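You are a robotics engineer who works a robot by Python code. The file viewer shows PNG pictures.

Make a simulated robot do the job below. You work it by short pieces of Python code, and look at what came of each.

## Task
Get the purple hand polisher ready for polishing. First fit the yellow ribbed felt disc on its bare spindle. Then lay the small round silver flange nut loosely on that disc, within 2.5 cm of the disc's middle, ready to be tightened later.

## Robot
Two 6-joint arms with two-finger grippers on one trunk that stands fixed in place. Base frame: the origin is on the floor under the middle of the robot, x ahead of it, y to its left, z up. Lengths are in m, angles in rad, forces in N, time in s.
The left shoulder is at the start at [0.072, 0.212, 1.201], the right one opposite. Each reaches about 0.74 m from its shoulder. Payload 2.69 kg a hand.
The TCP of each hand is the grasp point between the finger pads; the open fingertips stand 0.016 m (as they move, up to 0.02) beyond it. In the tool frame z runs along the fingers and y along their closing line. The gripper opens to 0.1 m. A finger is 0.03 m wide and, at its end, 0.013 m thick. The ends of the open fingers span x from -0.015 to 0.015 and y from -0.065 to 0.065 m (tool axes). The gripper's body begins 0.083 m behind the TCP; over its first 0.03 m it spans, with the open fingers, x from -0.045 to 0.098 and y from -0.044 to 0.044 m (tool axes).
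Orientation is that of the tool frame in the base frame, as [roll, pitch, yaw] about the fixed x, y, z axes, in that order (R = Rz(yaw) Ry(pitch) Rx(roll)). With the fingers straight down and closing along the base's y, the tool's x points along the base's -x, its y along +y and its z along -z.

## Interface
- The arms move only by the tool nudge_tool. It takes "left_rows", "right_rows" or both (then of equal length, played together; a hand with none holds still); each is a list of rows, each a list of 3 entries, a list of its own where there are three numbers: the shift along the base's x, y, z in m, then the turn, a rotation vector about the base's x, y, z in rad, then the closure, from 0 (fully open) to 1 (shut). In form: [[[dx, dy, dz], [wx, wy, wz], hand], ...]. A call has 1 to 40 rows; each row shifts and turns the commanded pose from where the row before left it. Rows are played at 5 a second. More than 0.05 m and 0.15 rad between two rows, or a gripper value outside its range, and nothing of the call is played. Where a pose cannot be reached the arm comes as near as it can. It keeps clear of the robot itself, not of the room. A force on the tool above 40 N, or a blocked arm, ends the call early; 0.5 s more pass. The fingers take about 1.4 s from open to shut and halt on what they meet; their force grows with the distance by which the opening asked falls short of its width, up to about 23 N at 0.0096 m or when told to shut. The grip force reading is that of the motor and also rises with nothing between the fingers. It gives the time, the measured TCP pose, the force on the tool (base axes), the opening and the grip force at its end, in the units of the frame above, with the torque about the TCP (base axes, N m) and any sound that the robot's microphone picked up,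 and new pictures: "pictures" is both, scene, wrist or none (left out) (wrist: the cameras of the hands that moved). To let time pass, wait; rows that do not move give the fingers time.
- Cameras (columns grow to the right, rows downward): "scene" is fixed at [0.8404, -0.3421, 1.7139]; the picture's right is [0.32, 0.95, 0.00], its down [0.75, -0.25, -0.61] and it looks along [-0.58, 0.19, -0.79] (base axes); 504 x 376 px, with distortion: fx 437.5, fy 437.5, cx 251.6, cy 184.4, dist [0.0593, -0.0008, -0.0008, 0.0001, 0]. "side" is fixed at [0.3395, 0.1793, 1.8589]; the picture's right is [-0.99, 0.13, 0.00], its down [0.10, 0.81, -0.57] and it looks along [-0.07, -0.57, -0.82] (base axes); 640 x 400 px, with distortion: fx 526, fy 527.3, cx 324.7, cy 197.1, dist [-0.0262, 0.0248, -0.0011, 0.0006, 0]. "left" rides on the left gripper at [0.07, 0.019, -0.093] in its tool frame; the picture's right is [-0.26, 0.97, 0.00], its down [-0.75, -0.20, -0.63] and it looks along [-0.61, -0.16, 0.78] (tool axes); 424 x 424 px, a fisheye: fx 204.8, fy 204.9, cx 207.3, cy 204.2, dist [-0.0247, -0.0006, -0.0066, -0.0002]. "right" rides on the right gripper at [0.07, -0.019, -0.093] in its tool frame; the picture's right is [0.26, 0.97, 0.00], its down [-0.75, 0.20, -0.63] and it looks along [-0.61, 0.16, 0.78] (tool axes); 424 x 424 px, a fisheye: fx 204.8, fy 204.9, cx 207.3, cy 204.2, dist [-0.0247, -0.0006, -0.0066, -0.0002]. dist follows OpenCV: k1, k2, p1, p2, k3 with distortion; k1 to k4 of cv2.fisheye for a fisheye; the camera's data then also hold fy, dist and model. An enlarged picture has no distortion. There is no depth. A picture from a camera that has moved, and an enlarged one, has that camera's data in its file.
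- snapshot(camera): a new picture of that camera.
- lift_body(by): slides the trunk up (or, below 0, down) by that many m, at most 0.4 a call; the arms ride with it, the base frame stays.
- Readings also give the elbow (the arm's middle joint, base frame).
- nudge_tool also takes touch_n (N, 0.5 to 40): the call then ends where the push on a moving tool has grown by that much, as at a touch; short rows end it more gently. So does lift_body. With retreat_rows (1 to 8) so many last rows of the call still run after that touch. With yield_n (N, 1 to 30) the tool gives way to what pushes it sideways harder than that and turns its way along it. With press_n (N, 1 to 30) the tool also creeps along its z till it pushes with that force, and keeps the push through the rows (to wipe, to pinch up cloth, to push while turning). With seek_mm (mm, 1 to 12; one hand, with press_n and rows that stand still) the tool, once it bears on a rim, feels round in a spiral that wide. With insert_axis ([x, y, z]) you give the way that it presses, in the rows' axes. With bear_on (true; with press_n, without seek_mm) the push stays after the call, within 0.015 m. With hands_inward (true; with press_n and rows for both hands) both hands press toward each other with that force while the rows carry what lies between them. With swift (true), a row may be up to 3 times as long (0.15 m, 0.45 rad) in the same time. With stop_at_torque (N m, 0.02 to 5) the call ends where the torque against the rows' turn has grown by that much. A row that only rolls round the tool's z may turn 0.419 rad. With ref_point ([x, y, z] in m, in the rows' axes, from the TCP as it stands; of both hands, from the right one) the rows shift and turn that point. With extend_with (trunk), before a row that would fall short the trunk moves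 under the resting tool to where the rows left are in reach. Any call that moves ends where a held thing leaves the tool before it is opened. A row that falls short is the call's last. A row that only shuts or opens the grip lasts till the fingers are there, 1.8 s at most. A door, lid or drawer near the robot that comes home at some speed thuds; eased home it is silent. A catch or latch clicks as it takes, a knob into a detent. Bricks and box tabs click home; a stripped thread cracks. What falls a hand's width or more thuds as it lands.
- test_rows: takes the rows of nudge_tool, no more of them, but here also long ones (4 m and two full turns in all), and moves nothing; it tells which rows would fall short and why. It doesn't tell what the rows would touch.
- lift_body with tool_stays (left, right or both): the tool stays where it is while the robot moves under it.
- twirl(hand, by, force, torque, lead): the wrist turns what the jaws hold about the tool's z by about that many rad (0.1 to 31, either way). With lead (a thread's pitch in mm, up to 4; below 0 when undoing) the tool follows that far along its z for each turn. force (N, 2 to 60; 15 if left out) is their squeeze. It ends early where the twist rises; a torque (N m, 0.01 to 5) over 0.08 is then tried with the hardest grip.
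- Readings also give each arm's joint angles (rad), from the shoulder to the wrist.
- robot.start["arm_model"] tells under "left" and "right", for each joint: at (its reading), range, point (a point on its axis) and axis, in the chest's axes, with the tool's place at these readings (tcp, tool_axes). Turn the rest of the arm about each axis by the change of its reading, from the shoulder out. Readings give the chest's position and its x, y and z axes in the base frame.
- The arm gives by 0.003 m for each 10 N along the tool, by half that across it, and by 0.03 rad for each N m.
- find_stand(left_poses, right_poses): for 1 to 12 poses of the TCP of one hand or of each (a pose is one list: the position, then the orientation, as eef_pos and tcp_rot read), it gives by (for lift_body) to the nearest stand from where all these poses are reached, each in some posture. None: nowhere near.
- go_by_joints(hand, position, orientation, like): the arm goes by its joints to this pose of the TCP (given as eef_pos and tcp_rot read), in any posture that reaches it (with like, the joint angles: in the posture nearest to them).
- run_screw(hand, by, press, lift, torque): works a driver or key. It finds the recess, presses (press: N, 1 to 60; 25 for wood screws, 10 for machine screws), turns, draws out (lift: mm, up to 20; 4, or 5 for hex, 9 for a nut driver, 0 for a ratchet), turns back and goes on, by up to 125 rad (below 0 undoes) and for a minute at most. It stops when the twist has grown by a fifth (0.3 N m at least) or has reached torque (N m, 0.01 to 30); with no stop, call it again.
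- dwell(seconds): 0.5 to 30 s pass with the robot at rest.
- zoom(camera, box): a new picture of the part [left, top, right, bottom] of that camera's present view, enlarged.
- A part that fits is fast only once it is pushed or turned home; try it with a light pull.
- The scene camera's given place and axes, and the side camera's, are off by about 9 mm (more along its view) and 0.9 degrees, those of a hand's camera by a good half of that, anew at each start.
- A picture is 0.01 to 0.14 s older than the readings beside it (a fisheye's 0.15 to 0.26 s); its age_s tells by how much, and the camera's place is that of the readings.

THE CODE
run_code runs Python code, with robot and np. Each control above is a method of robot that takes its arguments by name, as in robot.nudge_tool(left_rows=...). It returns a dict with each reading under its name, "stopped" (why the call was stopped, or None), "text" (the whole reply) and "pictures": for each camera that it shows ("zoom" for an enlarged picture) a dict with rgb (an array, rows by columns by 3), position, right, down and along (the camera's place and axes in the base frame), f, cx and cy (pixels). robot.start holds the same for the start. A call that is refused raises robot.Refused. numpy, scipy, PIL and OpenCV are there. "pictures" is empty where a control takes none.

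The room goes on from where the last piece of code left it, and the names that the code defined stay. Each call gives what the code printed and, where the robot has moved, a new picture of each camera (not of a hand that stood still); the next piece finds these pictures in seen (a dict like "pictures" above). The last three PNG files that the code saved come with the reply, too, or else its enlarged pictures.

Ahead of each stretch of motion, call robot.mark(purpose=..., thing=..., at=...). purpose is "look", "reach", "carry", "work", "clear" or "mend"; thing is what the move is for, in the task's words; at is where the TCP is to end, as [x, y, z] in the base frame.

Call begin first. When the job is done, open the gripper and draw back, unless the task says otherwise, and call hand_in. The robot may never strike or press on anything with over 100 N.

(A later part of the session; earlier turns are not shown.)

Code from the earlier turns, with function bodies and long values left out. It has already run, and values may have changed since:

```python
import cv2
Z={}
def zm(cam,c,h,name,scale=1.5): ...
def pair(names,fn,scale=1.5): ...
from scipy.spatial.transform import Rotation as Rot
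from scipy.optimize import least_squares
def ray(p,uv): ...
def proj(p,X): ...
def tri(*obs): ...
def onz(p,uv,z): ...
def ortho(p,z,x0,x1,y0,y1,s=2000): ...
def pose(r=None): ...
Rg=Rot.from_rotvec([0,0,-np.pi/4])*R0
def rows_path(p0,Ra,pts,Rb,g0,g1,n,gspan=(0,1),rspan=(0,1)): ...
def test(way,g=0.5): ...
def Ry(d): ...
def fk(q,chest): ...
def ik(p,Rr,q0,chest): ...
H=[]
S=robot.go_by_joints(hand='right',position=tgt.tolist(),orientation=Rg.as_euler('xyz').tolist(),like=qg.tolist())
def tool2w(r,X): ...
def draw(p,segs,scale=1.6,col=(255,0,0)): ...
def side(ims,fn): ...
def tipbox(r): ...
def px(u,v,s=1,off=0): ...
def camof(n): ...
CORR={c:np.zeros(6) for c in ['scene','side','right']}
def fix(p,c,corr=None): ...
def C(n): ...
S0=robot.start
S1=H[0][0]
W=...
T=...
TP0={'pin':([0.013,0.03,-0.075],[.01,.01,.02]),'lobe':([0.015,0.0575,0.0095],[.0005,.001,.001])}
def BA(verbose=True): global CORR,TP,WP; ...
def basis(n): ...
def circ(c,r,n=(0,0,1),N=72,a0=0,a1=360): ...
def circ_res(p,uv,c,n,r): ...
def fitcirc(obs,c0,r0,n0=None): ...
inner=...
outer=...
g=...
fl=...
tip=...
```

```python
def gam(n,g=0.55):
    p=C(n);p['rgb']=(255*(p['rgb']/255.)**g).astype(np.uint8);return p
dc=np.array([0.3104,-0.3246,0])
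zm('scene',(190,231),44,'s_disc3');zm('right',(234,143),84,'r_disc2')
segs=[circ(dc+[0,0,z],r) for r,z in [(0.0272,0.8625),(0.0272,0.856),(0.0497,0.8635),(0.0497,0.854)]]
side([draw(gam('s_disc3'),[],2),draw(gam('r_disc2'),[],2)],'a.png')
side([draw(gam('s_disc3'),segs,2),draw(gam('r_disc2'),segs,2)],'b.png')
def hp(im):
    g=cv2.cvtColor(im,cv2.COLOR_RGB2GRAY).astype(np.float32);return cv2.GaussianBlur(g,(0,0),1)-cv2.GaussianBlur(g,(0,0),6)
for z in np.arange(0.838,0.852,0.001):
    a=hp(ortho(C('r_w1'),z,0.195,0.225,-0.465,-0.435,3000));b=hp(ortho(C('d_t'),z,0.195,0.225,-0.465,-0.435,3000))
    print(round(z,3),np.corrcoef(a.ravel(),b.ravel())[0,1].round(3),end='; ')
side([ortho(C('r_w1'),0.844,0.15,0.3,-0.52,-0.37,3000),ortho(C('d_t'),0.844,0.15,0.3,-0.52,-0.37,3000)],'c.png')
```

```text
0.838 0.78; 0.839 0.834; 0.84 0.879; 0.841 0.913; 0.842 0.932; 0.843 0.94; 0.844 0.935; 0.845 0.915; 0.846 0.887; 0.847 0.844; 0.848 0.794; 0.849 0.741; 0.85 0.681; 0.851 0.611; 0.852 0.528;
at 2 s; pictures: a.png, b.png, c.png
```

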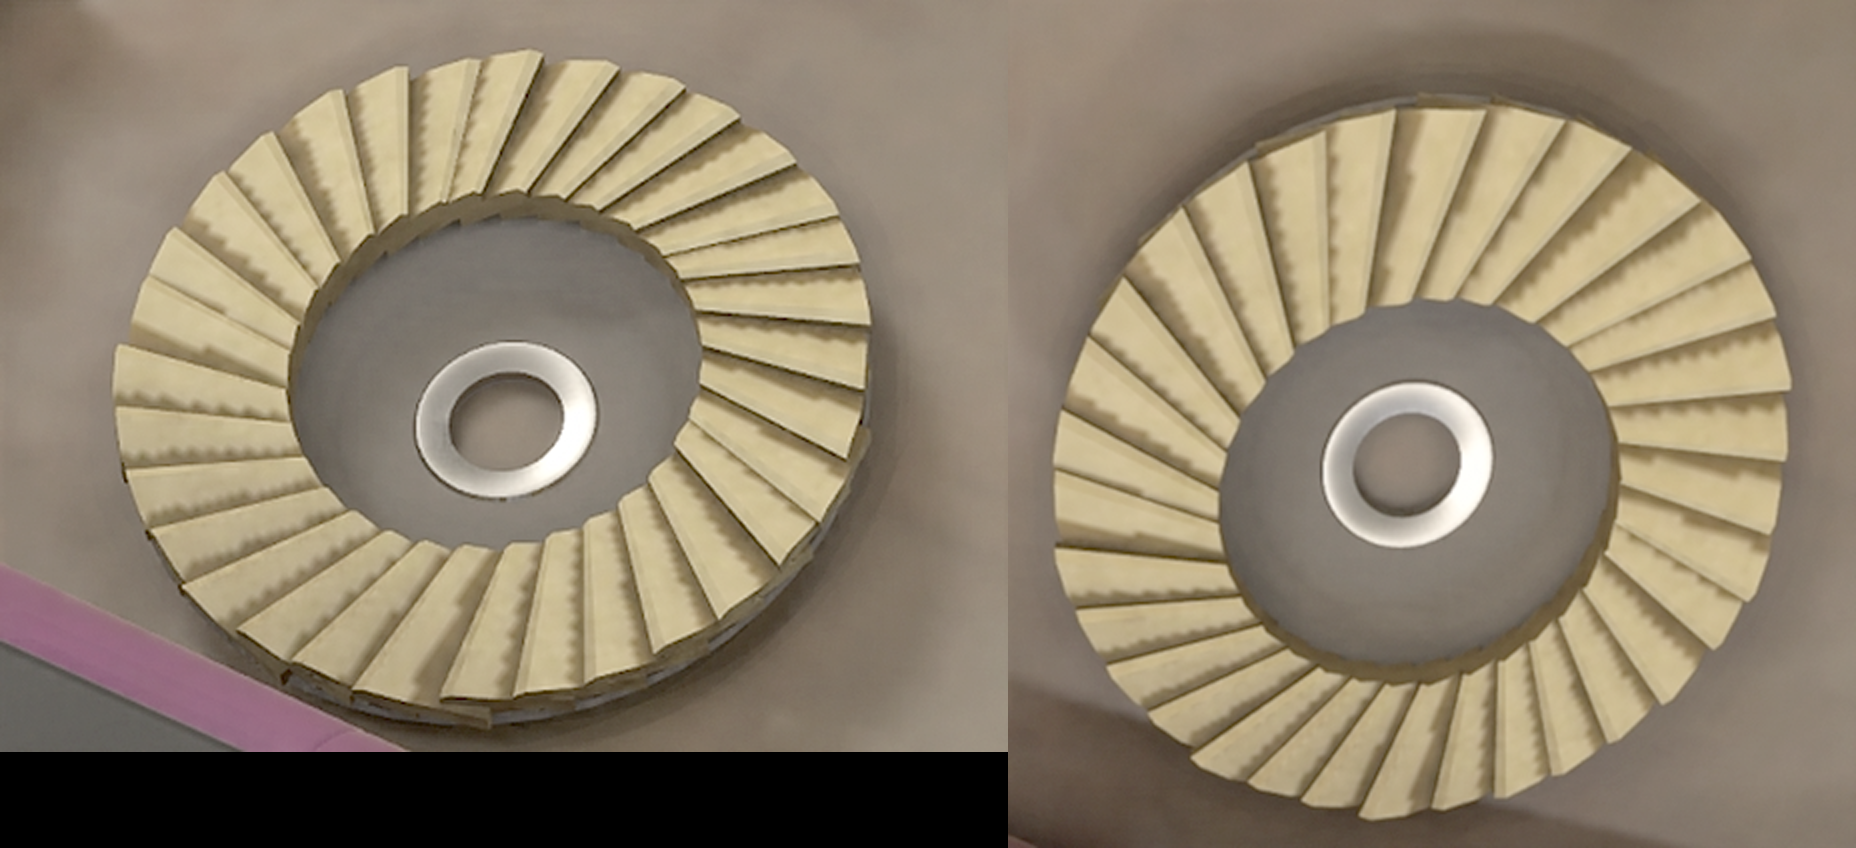

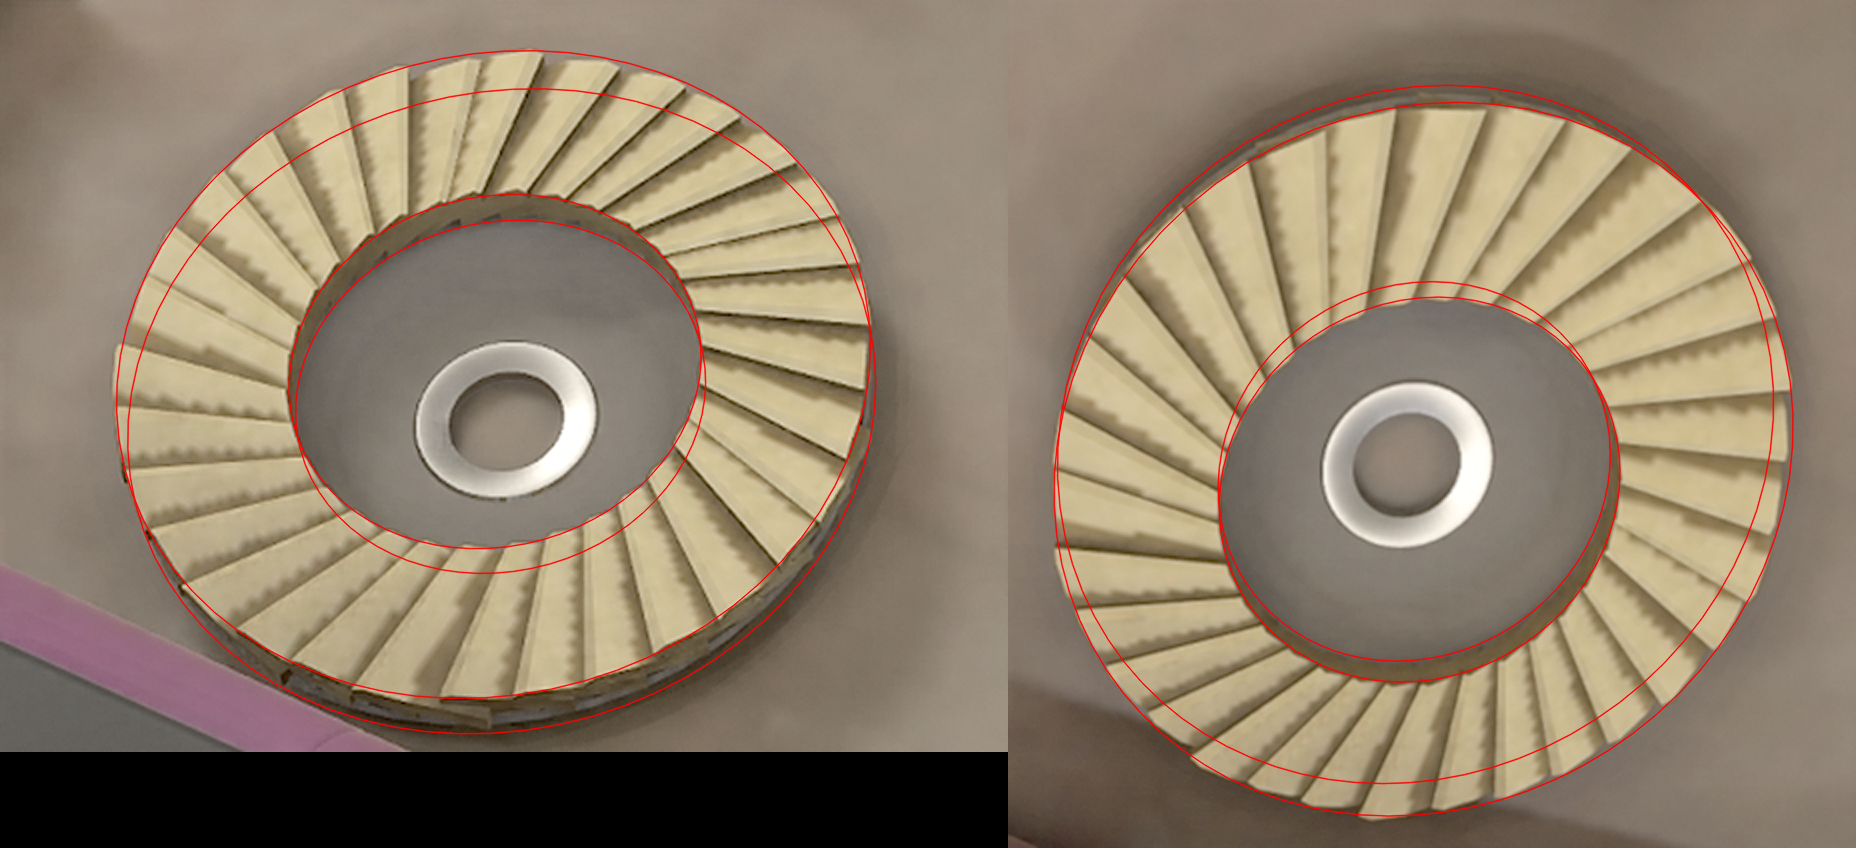

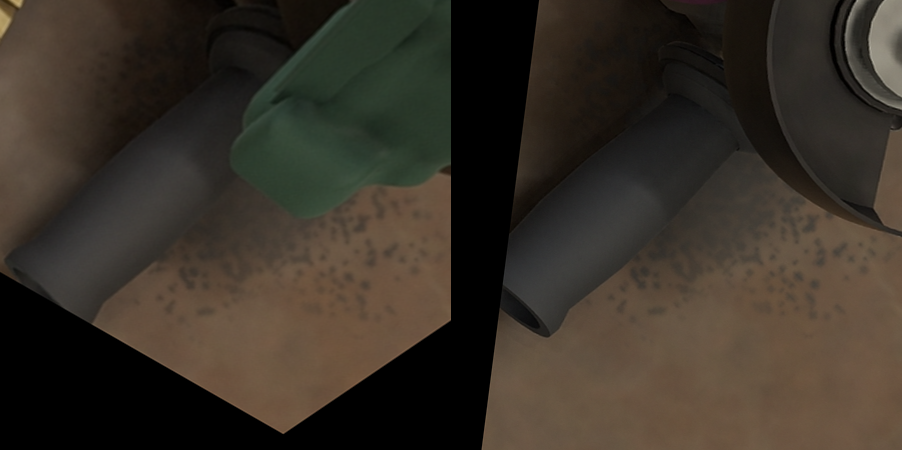

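```python
G=0.0
def go(pts,Rb=None,g=None,n=6,gspan=(0,1),rspan=(0,1),extra=[],dry=False,**kw):
    global S,G
    p0,Ra=pose();Rb=Ra if Rb is None else Rb;g=G if g is None else g
    rows=rows_path(p0,Ra,pts,Rb,G,g,n,gspan,rspan)+extra
    if dry: print(robot.test_rows(right_rows=rows)['text'].split('\nat ')[0]);return rows
    S=robot.nudge_tool(right_rows=rows,**kw);G=rows[-1][2];show()
def show():
    print('stopped:',S['stopped'],'t',S['t']);print({k[6:]:S[k] for k in S if k.startswith('right_')},S['chest position'])
    print('\n'.join(l for l in S['text'].split('\n') if not l.startswith(('left_','right_','chest','t:','trunk'))))
u45=np.array([1,1,0])/np.sqrt(2)
gp=np.array([0.3104,-0.3246,0.873])-0.0372*u45
print(gp)
rows=go([gp+[0,0,0.08],gp+[0,0,0.03]],Rg,0.58,n=6,dry=True)
go([gp+[0,0,0.08],gp+[0,0,0.03]],Rg,0.58,n=6,gspan=(0,0.7))
```

```text
[ 0.2841 -0.3509  0.873 ]
every row is in reach
stopped: None t 3.7
{'eef_pos': [0.2865, -0.3521, 0.9031], 'tcp_rot': [-3.142, -0.005, 2.353], 'wrist_force': [0.4, 0.4, 0.8], 'torque': [0.0, 0.0, 0.06], 'width': 0.0424, 'finger_force': 0.1, 'joint angles': [-0.065, 1.176, 0.0, 2.051, -1.946, 1.695, -1.929], 'elbow': [0.0849, -0.4792, 1.0864]} [-0.0004, -0.0006, 1.2008]
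right joints allow a turn about the tool's z of: [4.887, -1.047]
at 4 s; pictures: scene, right, side
```

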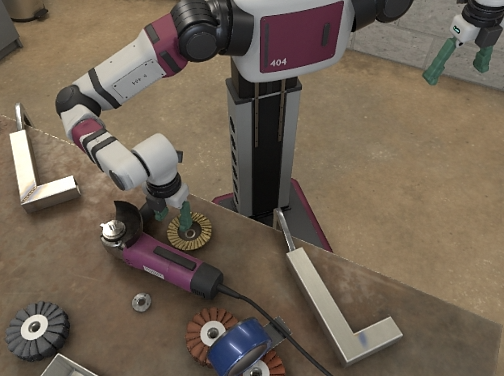

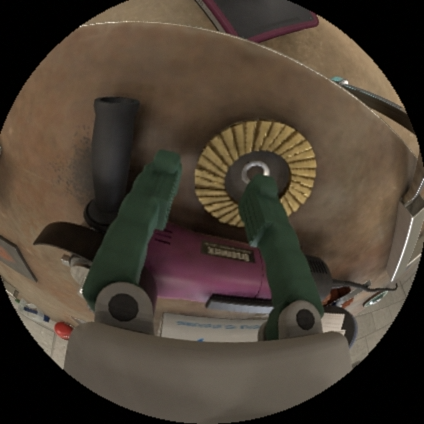

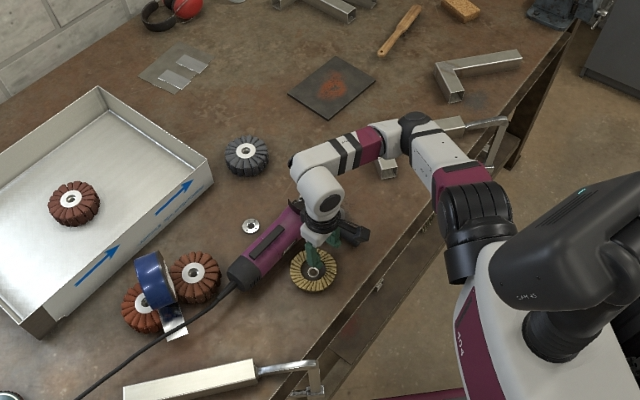

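```python
H.append((dict(S),dict(seen)));S2=dict(S)
r=robot.snapshot(camera='right');print(r['text'])
zm('right',(255,173),130,'r_disc3');zm('right',(70,245),90,'r_g2')
zm('scene',(180,220),56,'s_f2');zm('side',(322,255),66,'d_f2')
pair(['r_disc3','r_g2'],'a.png',2)
side([draw(gam('s_f2',.7),[],1.6),draw(gam('d_f2',.7),[],1.6)],'b.png')
zm('right',(205,235),130,'r_body2')
side([draw(gam('r_body2',.7),[],2)],'c.png')
print(Z['r_disc3']['position'],seen['right']['position'])
```

```text
taken
[ 0.2226 -0.3166  0.9957] [ 0.2226 -0.3166  0.9957]
at 4 s; pictures: a.png, b.png, c.png
```

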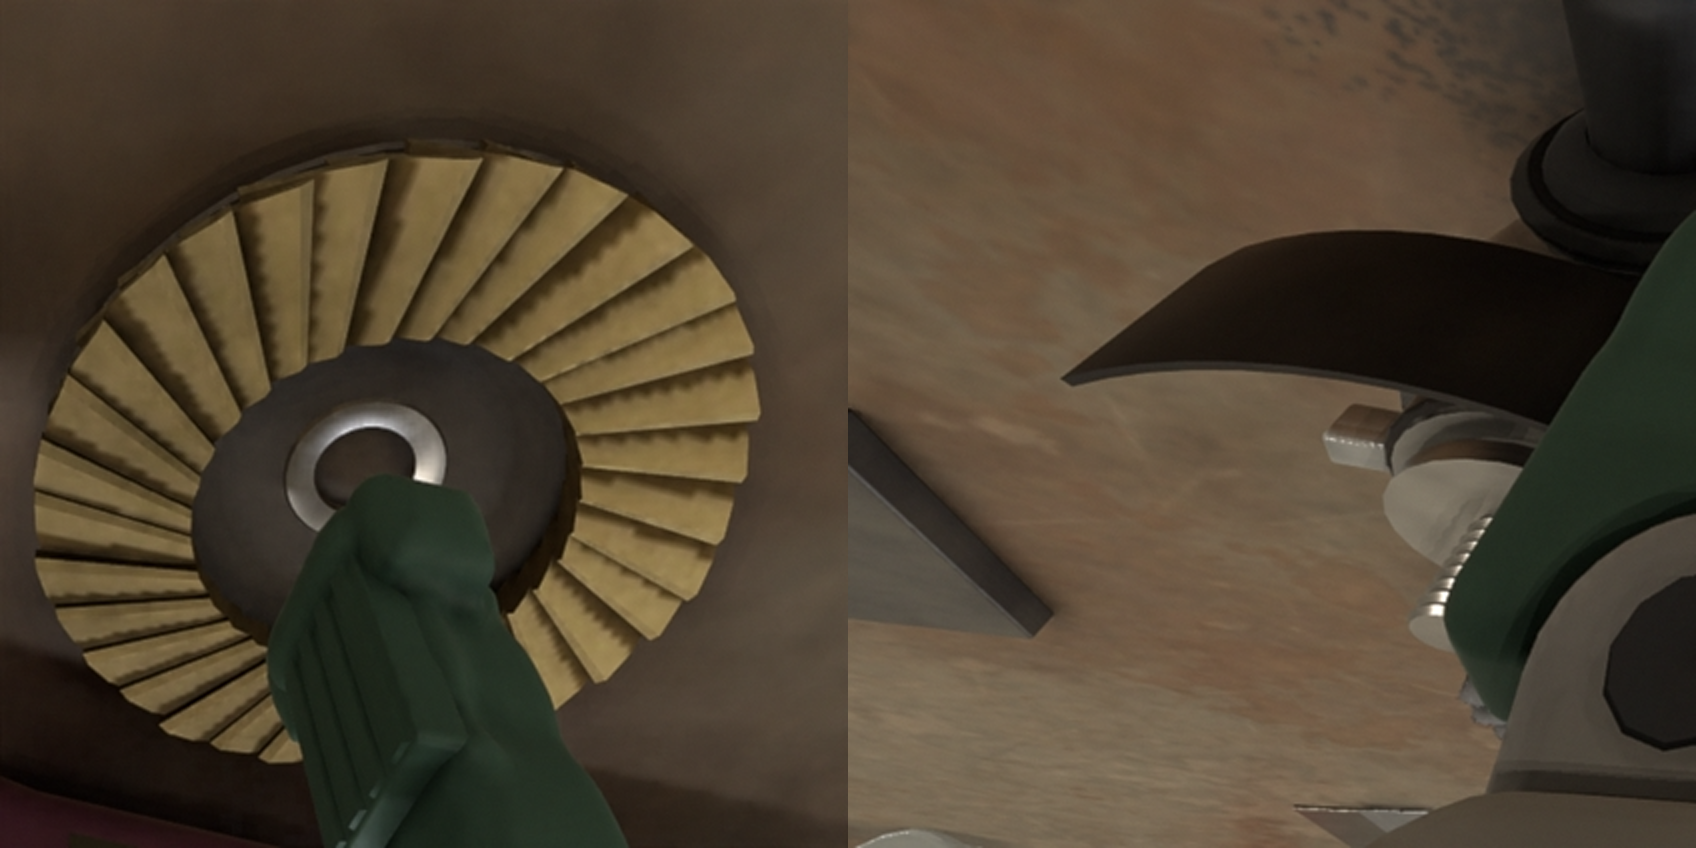

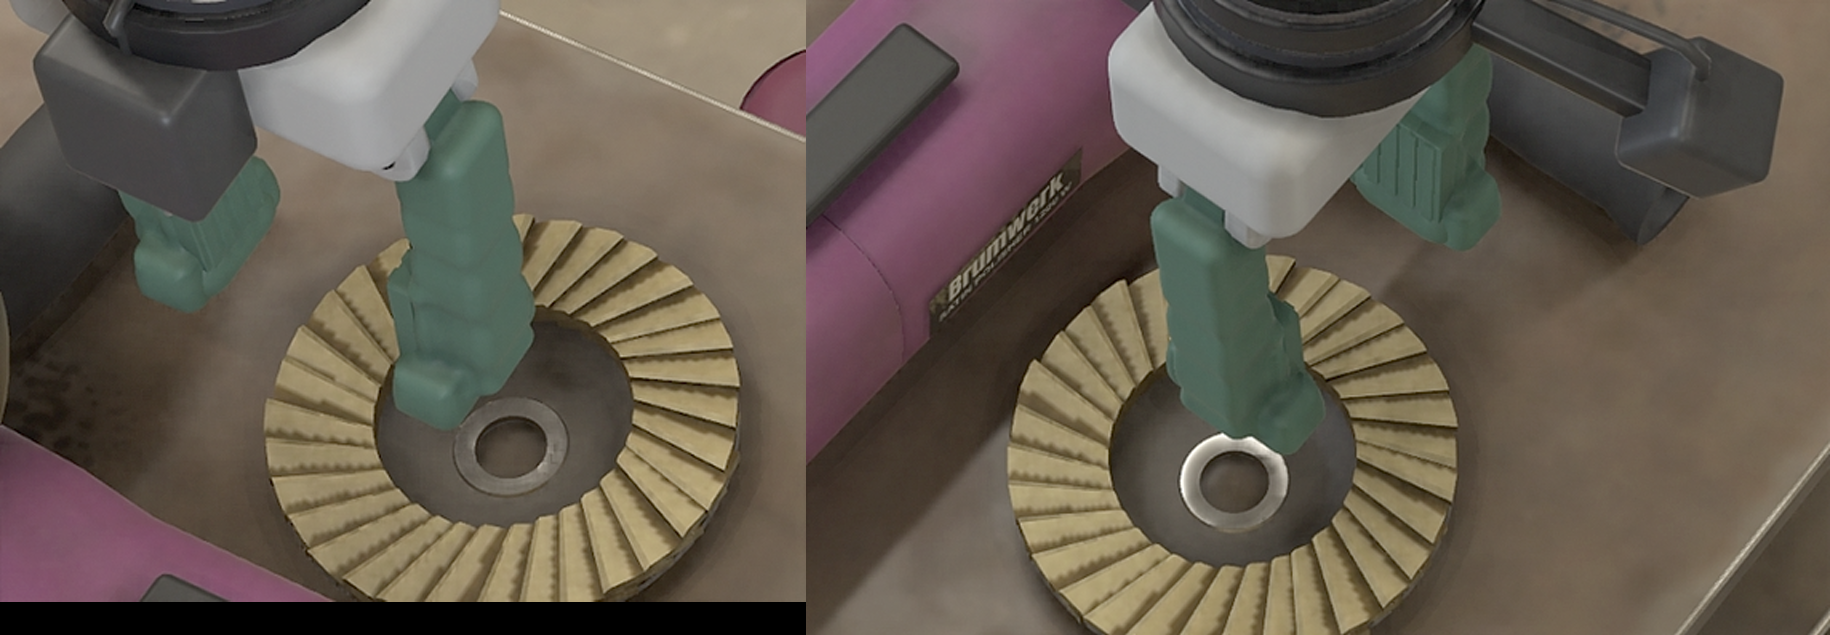

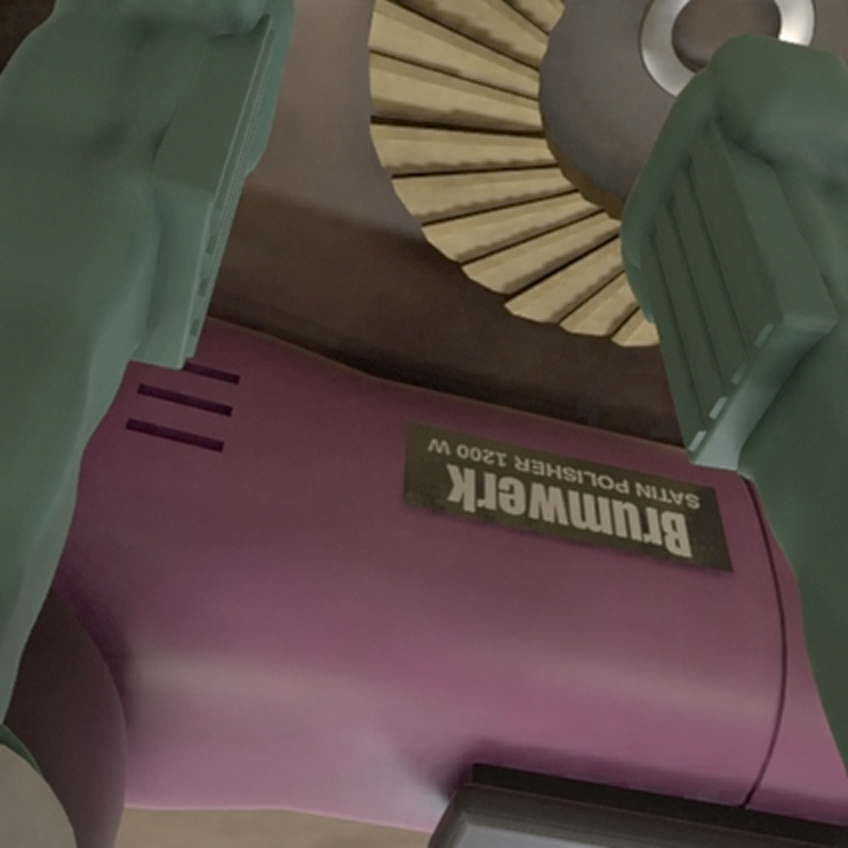

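```python
def tool_from_cam(p):
    # TCP pose implied by the hand camera's given data
    p1=H[0][1]['right'];t1,R1=pose(H[0][0])
    B1=Rot.from_matrix(np.stack([p1['right'],p1['down'],p1['along']],1));B=Rot.from_matrix(np.stack([p['right'],p['down'],p['along']],1))
    Rr=B*B1.inv()*R1;return p['position']-Rr.apply([0.07,-0.019,-0.093]),Rr
t,Rr=tool_from_cam(Z['r_disc3']);print(t,Rr.as_euler('xyz'),S2['right_eef_pos'])
t,Rr=tool_from_cam(Z['r_disc1']);print(t,Rr.as_euler('xyz'),S1['right_eef_pos'])
print(proj(C('r_disc3'),WP['hole'])*2+.5,proj(C('r_g2'),WP['gA'])*2+.5+[848,0],proj(C('r_body2'),[WP['l1'],WP['l2']])*2+.5)
W+=[('hole','r_disc3',px(366,468,2),.0003),('gA','r_g2',px(1067,381,2,848),.0003),('l1','r_body2',px(402,503,2),.0003),('l2','r_body2',px(733,572,2),.0003),
    ('l1','d_f2',px(1080,151,1.6,806),.0004),('l2','d_f2',px(929,297,1.6,806),.0004)]
BA(False)
for lab,o in [('lobe -x +y',[('s_f2',px(427,403,1.6))]),('lobe +x +y',[('d_f2',px(1303,427,1.6,806)),('r_disc3',px(432,530,2))])]:
    if len(o)>1:
        X,e=tri(*[(C(a),b) for a,b in o]);p,Rr=pose(S2);print(lab,Rr.inv().apply(X-p),e)
```

```text
[ 0.2853 -0.3524  0.9025] [ 3.1401 -0.0039  2.3546] [0.2865, -0.3521, 0.9031]
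[ 0.2783 -0.3414  1.0002] [-3.141  0.     2.354] [0.2769, -0.3412, 0.9999]
[[366.9504 472.2202]] [[1045.8417  390.575 ]] [[404.0374 509.3988]
 [731.8762 575.5721]]
{'scene': array([-0.0088, -0.004 , -0.0032, -0.0068,  0.0011, -0.0083]), 'side': array([-0.0054, -0.0096,  0.0004, -0.0001, -0.0044, -0.0116]), 'right': array([ 0.0025,  0.0062, -0.0047, -0.0041, -0.0038, -0.0004])} {'lobe': array([0.0155, 0.0596, 0.0095]), 'pin': array([ 0.0112,  0.0321, -0.0708])}
fl [ 0.2912 -0.4771  0.9213] [0.0007 0.0007 0.0015]
gA [ 0.2305 -0.4659  0.9325] [0.0006 0.0006 0.0013]
gB [ 0.347  -0.4561  0.9424] [0.0007 0.0006 0.0013]
hole [ 0.3106 -0.3243  0.8477] [0.0006 0.0004 0.0013]
l1 [ 0.3369 -0.3923  0.8858] [0.0006 0.0005 0.0013]
l2 [ 0.3733 -0.3562  0.8887] [0.0007 0.0005 0.0013]
lev [ 0.264  -0.5001  0.9104] [0.0008 0.0007 0.0015]
lev2 [ 0.269  -0.5043  0.9117] [0.0008 0.0007 0.0015]
nh1 [ 0.4275 -0.4475  0.8511] [0.0008 0.0007 0.0014]
nh2 [ 0.4296 -0.468   0.8508] [0.0008 0.0007 0.0014]
nh3 [ 0.448  -0.4453  0.851 ] [0.0008 0.0007 0.0014]
p1 [ 0.3626 -0.3969  0.9196] [0.0008 0.0007 0.0017]
p3 [ 0.4284 -0.3319  0.9252] [0.0008 0.0008 0.0017]
lobe +x +y [0.0174 0.0311 0.0168] [0.0015, 0.0015]
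at 4 s; pictures: none, as the robot has not moved
```

```python
gp=np.r_[WP['hole'][:2],0.8725]-0.0372*u45
cur=np.array([0.2853,-0.3522,0.9028])
d=gp-cur;print(gp,d)
rows=[[(d*f).tolist(),[0,0,0],G] for f in [0.17,0.17,0.17,0.16,0.13,0.1,0.06,0.04]]
S=robot.nudge_tool(right_rows=rows,touch_n=3);show()
```

```text
[ 0.2843 -0.3506  0.8725] [-0.001   0.0016 -0.0303]
stopped: None t 5.7
{'eef_pos': [0.2826, -0.3498, 0.8734], 'tcp_rot': [-3.141, -0.004, 2.354], 'wrist_force': [0.1, -0.2, -0.2], 'torque': [-0.01, 0.01, -0.01], 'width': 0.0424, 'finger_force': 0.0, 'joint angles': [-0.098, 1.072, 0.0, 2.019, -2.058, 1.695, -1.988], 'elbow': [0.0753, -0.4651, 1.0613]} [-0.0003, -0.0006, 1.2008]
right joints allow a turn about the tool's z of: [4.887, -0.873]
at 6 s; pictures: scene, right, side
```

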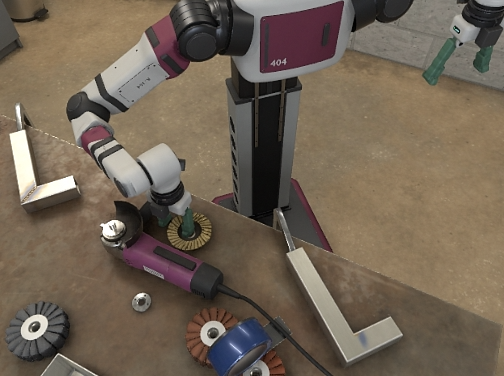

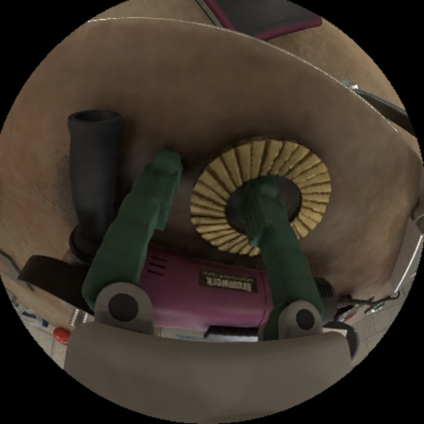

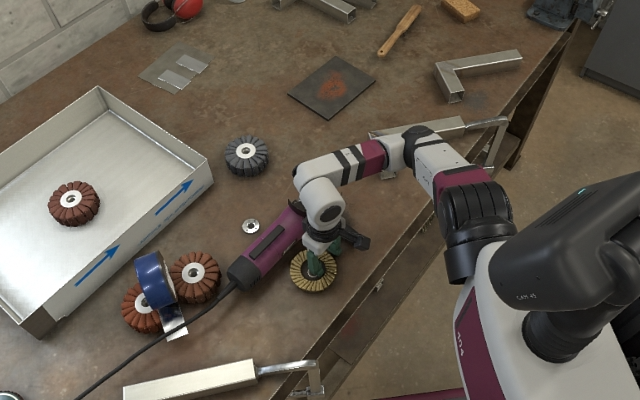

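```python
S3=dict(S)
zm('right',(240,195),150,'r_disc4');zm('scene',(183,228),46,'s_f3');zm('side',(320,262),56,'d_f3')
t,Rr=tool_from_cam(Z['r_disc4']);print(t,Rr.as_euler('xyz'))
dc=np.r_[WP['hole'][:2],WP['hole'][2]-0.849]
segs=[circ(dc+[0,0,z],r) for r,z in [(0.0272,0.8625),(0.0272,0.856),(0.0497,0.8635)]]
side([draw(gam('s_f3',.6),[],1.6),draw(gam('d_f3',.6),[],1.6)],'a.png')
side([draw(gam('r_disc4',.55),[],2),draw(gam('r_disc4',.55),segs,2)],'b.png')
```

```text
[ 0.2846 -0.3499  0.8732] [-3.1413 -0.0043  2.3551]
at 6 s; pictures: a.png, b.png
```

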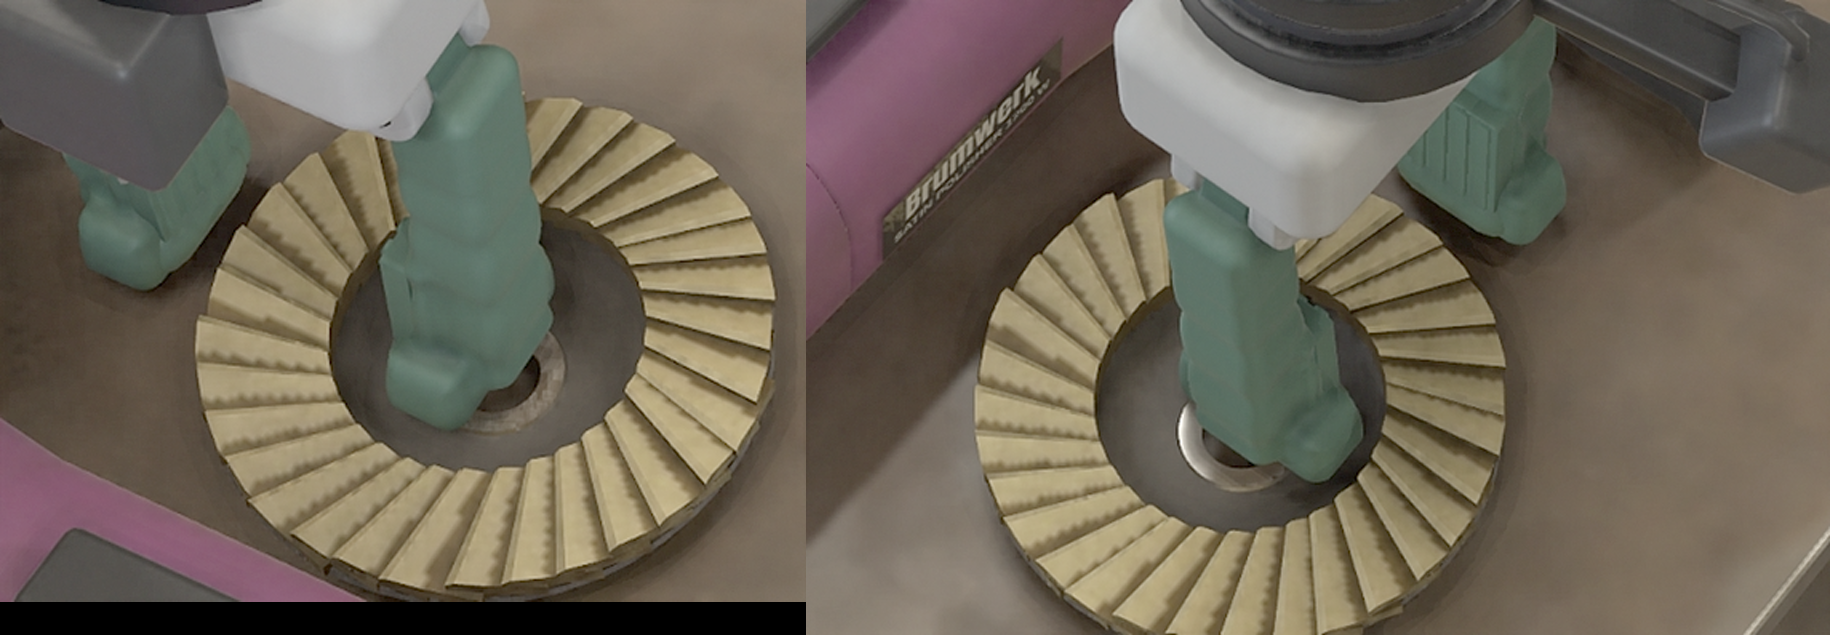

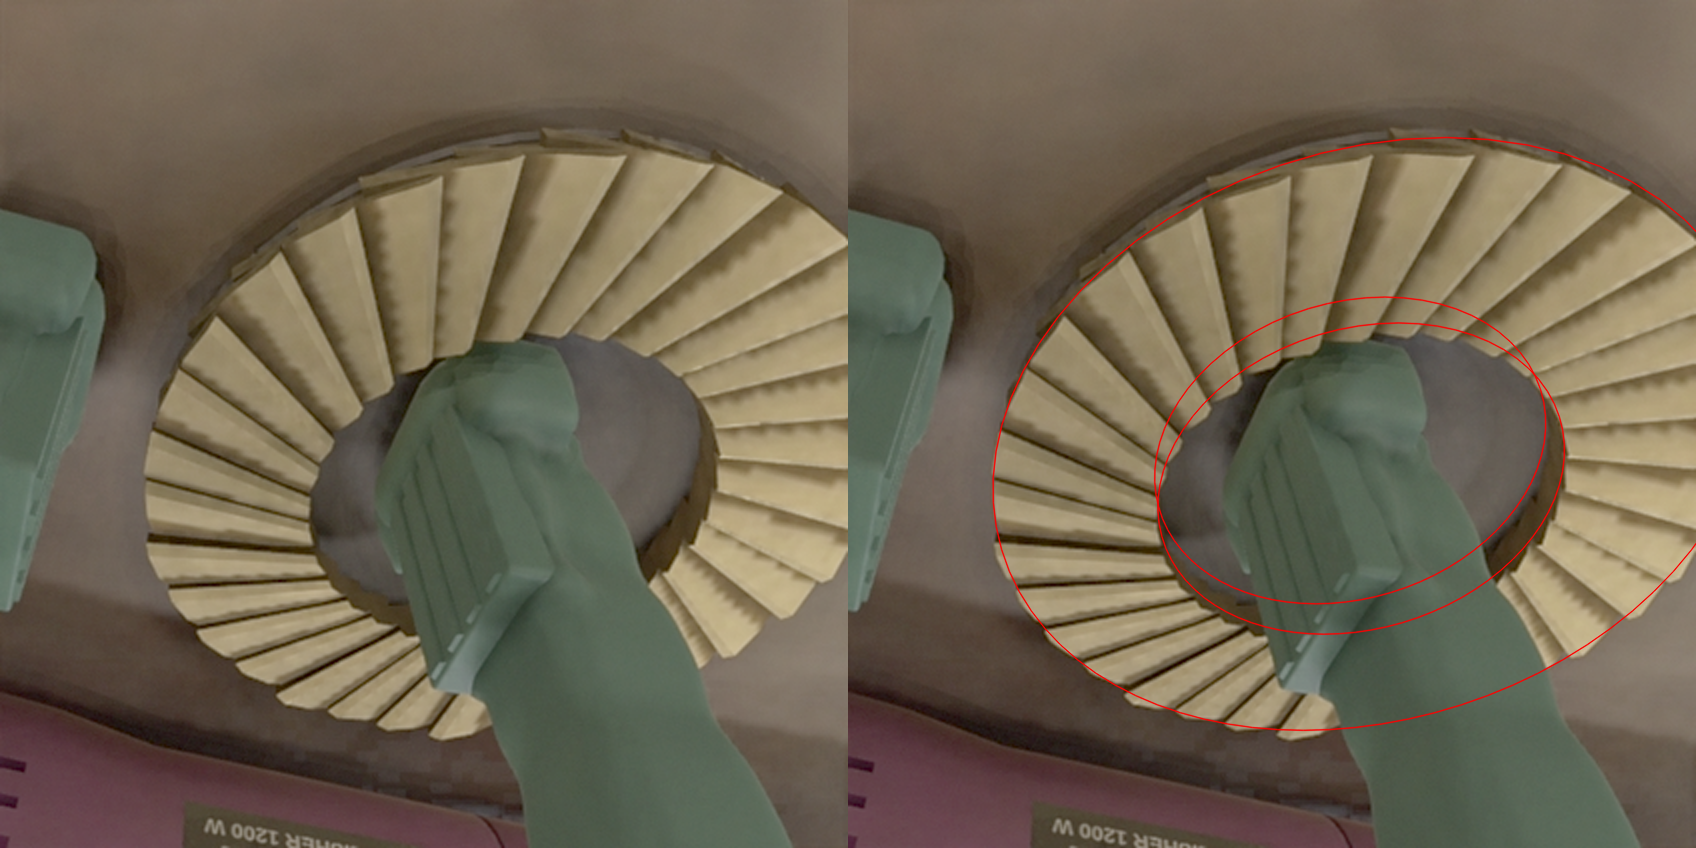

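```python
rows=[[[0,0,-0.001],[0,0,0],G] for i in range(4)]
S=robot.nudge_tool(right_rows=rows,touch_n=2);show()
zm('right',(240,195),150,'r_disc5');t,Rr=tool_from_cam(Z['r_disc5']);print(t,Rr.as_euler('xyz'))
zm('scene',(183,228),46,'s_f4');zm('side',(320,262),56,'d_f4')
side([draw(gam('s_f4',.6),[],1.6),draw(gam('d_f4',.6),[],1.6)],'a.png')
```

```text
stopped: stopped in row 2 (right hand): the force on the tool changed by as much as was asked; the commanded pose now lies on the row's line, as far along as the tool got t 6.7
{'eef_pos': [0.2826, -0.3498, 0.8734], 'tcp_rot': [-3.141, -0.003, 2.352], 'wrist_force': [-0.7, 0.1, -0.3], 'torque': [0.02, 0.01, 0.0], 'width': 0.0424, 'finger_force': 0.0, 'joint angles': [-0.098, 1.072, 0.0, 2.019, -2.058, 1.696, -1.986], 'elbow': [0.0753, -0.4651, 1.0613]} [-0.0004, -0.0006, 1.2008]
right joints allow a turn about the tool's z of: [4.887, -0.873]
stopped in row 2 (right hand): the force on the tool changed by as much as was asked; the commanded pose now lies on the row's line, as far along as the tool got
[ 0.2846 -0.3498  0.8732] [-3.1413 -0.004   2.355 ]
at 7 s; pictures: scene, side, a.png
```

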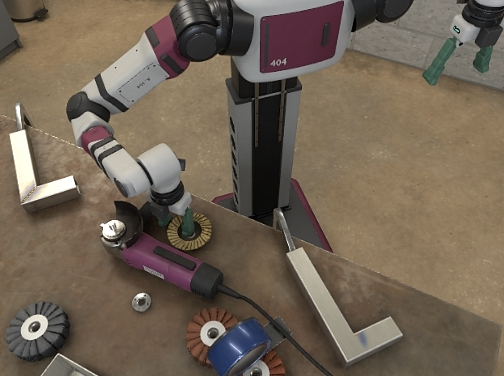

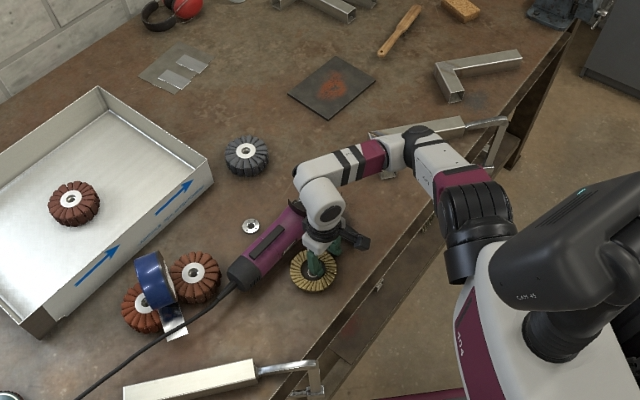

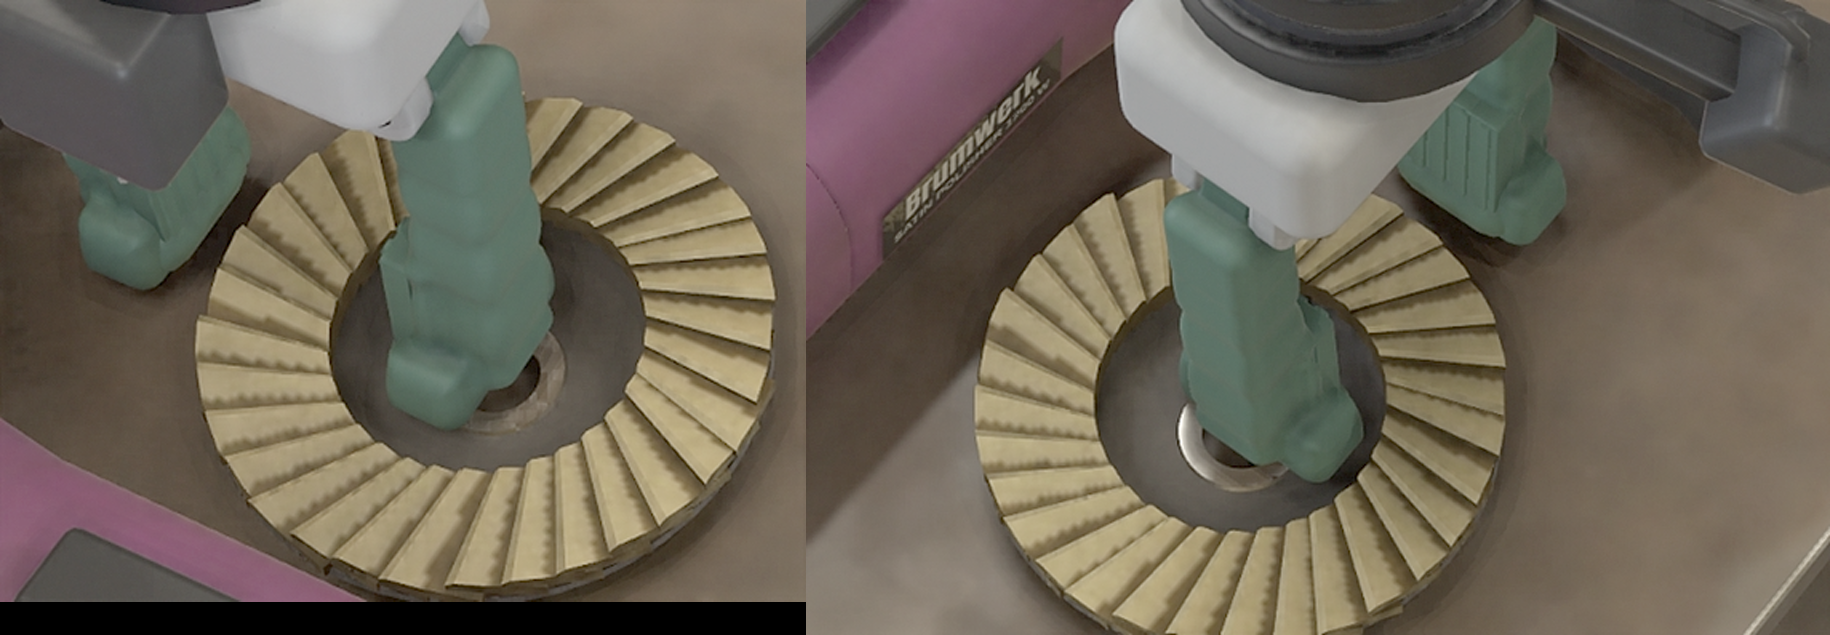

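```python
S=robot.nudge_tool(right_rows=[[[0,0,0],[0,0,0],g] for g in [0.68,0.76,0.84,1.0,1.0,1.0]]);G=1.0;show()
zm('right',(230,195),150,'r_disc6');t,Rr=tool_from_cam(Z['r_disc6']);print(t,Rr.as_euler('xyz'))
zm('scene',(183,228),46,'s_f5');zm('side',(320,262),56,'d_f5')
side([draw(gam('s_f5',.6),[],1.6),draw(gam('d_f5',.6),[],1.6)],'a.png')
side([draw(gam('r_disc6',.55),[],2)],'b.png')
```

```text
stopped: None t 9.1
{'eef_pos': [0.2823, -0.3497, 0.8735], 'tcp_rot': [3.138, -0.003, 2.36], 'wrist_force': [-0.4, -0.4, 3.4], 'mean force': [0.3, -0.84, 2.22], 'torque': [0.16, -0.06, -0.02], 'width': 0.0277, 'finger_force': 19.7, 'joint angles': [-0.098, 1.077, 0.0, 2.025, -2.054, 1.691, -1.988], 'elbow': [0.0743, -0.4663, 1.0658]} [-0.0007, -0.0006, 1.2008]
right joints allow a turn about the tool's z of: [4.887, -0.873]
[ 0.2825 -0.35    0.8743] [ 3.1392 -0.0017  2.3599]
at 9 s; pictures: scene, right, side, a.png, b.png
```

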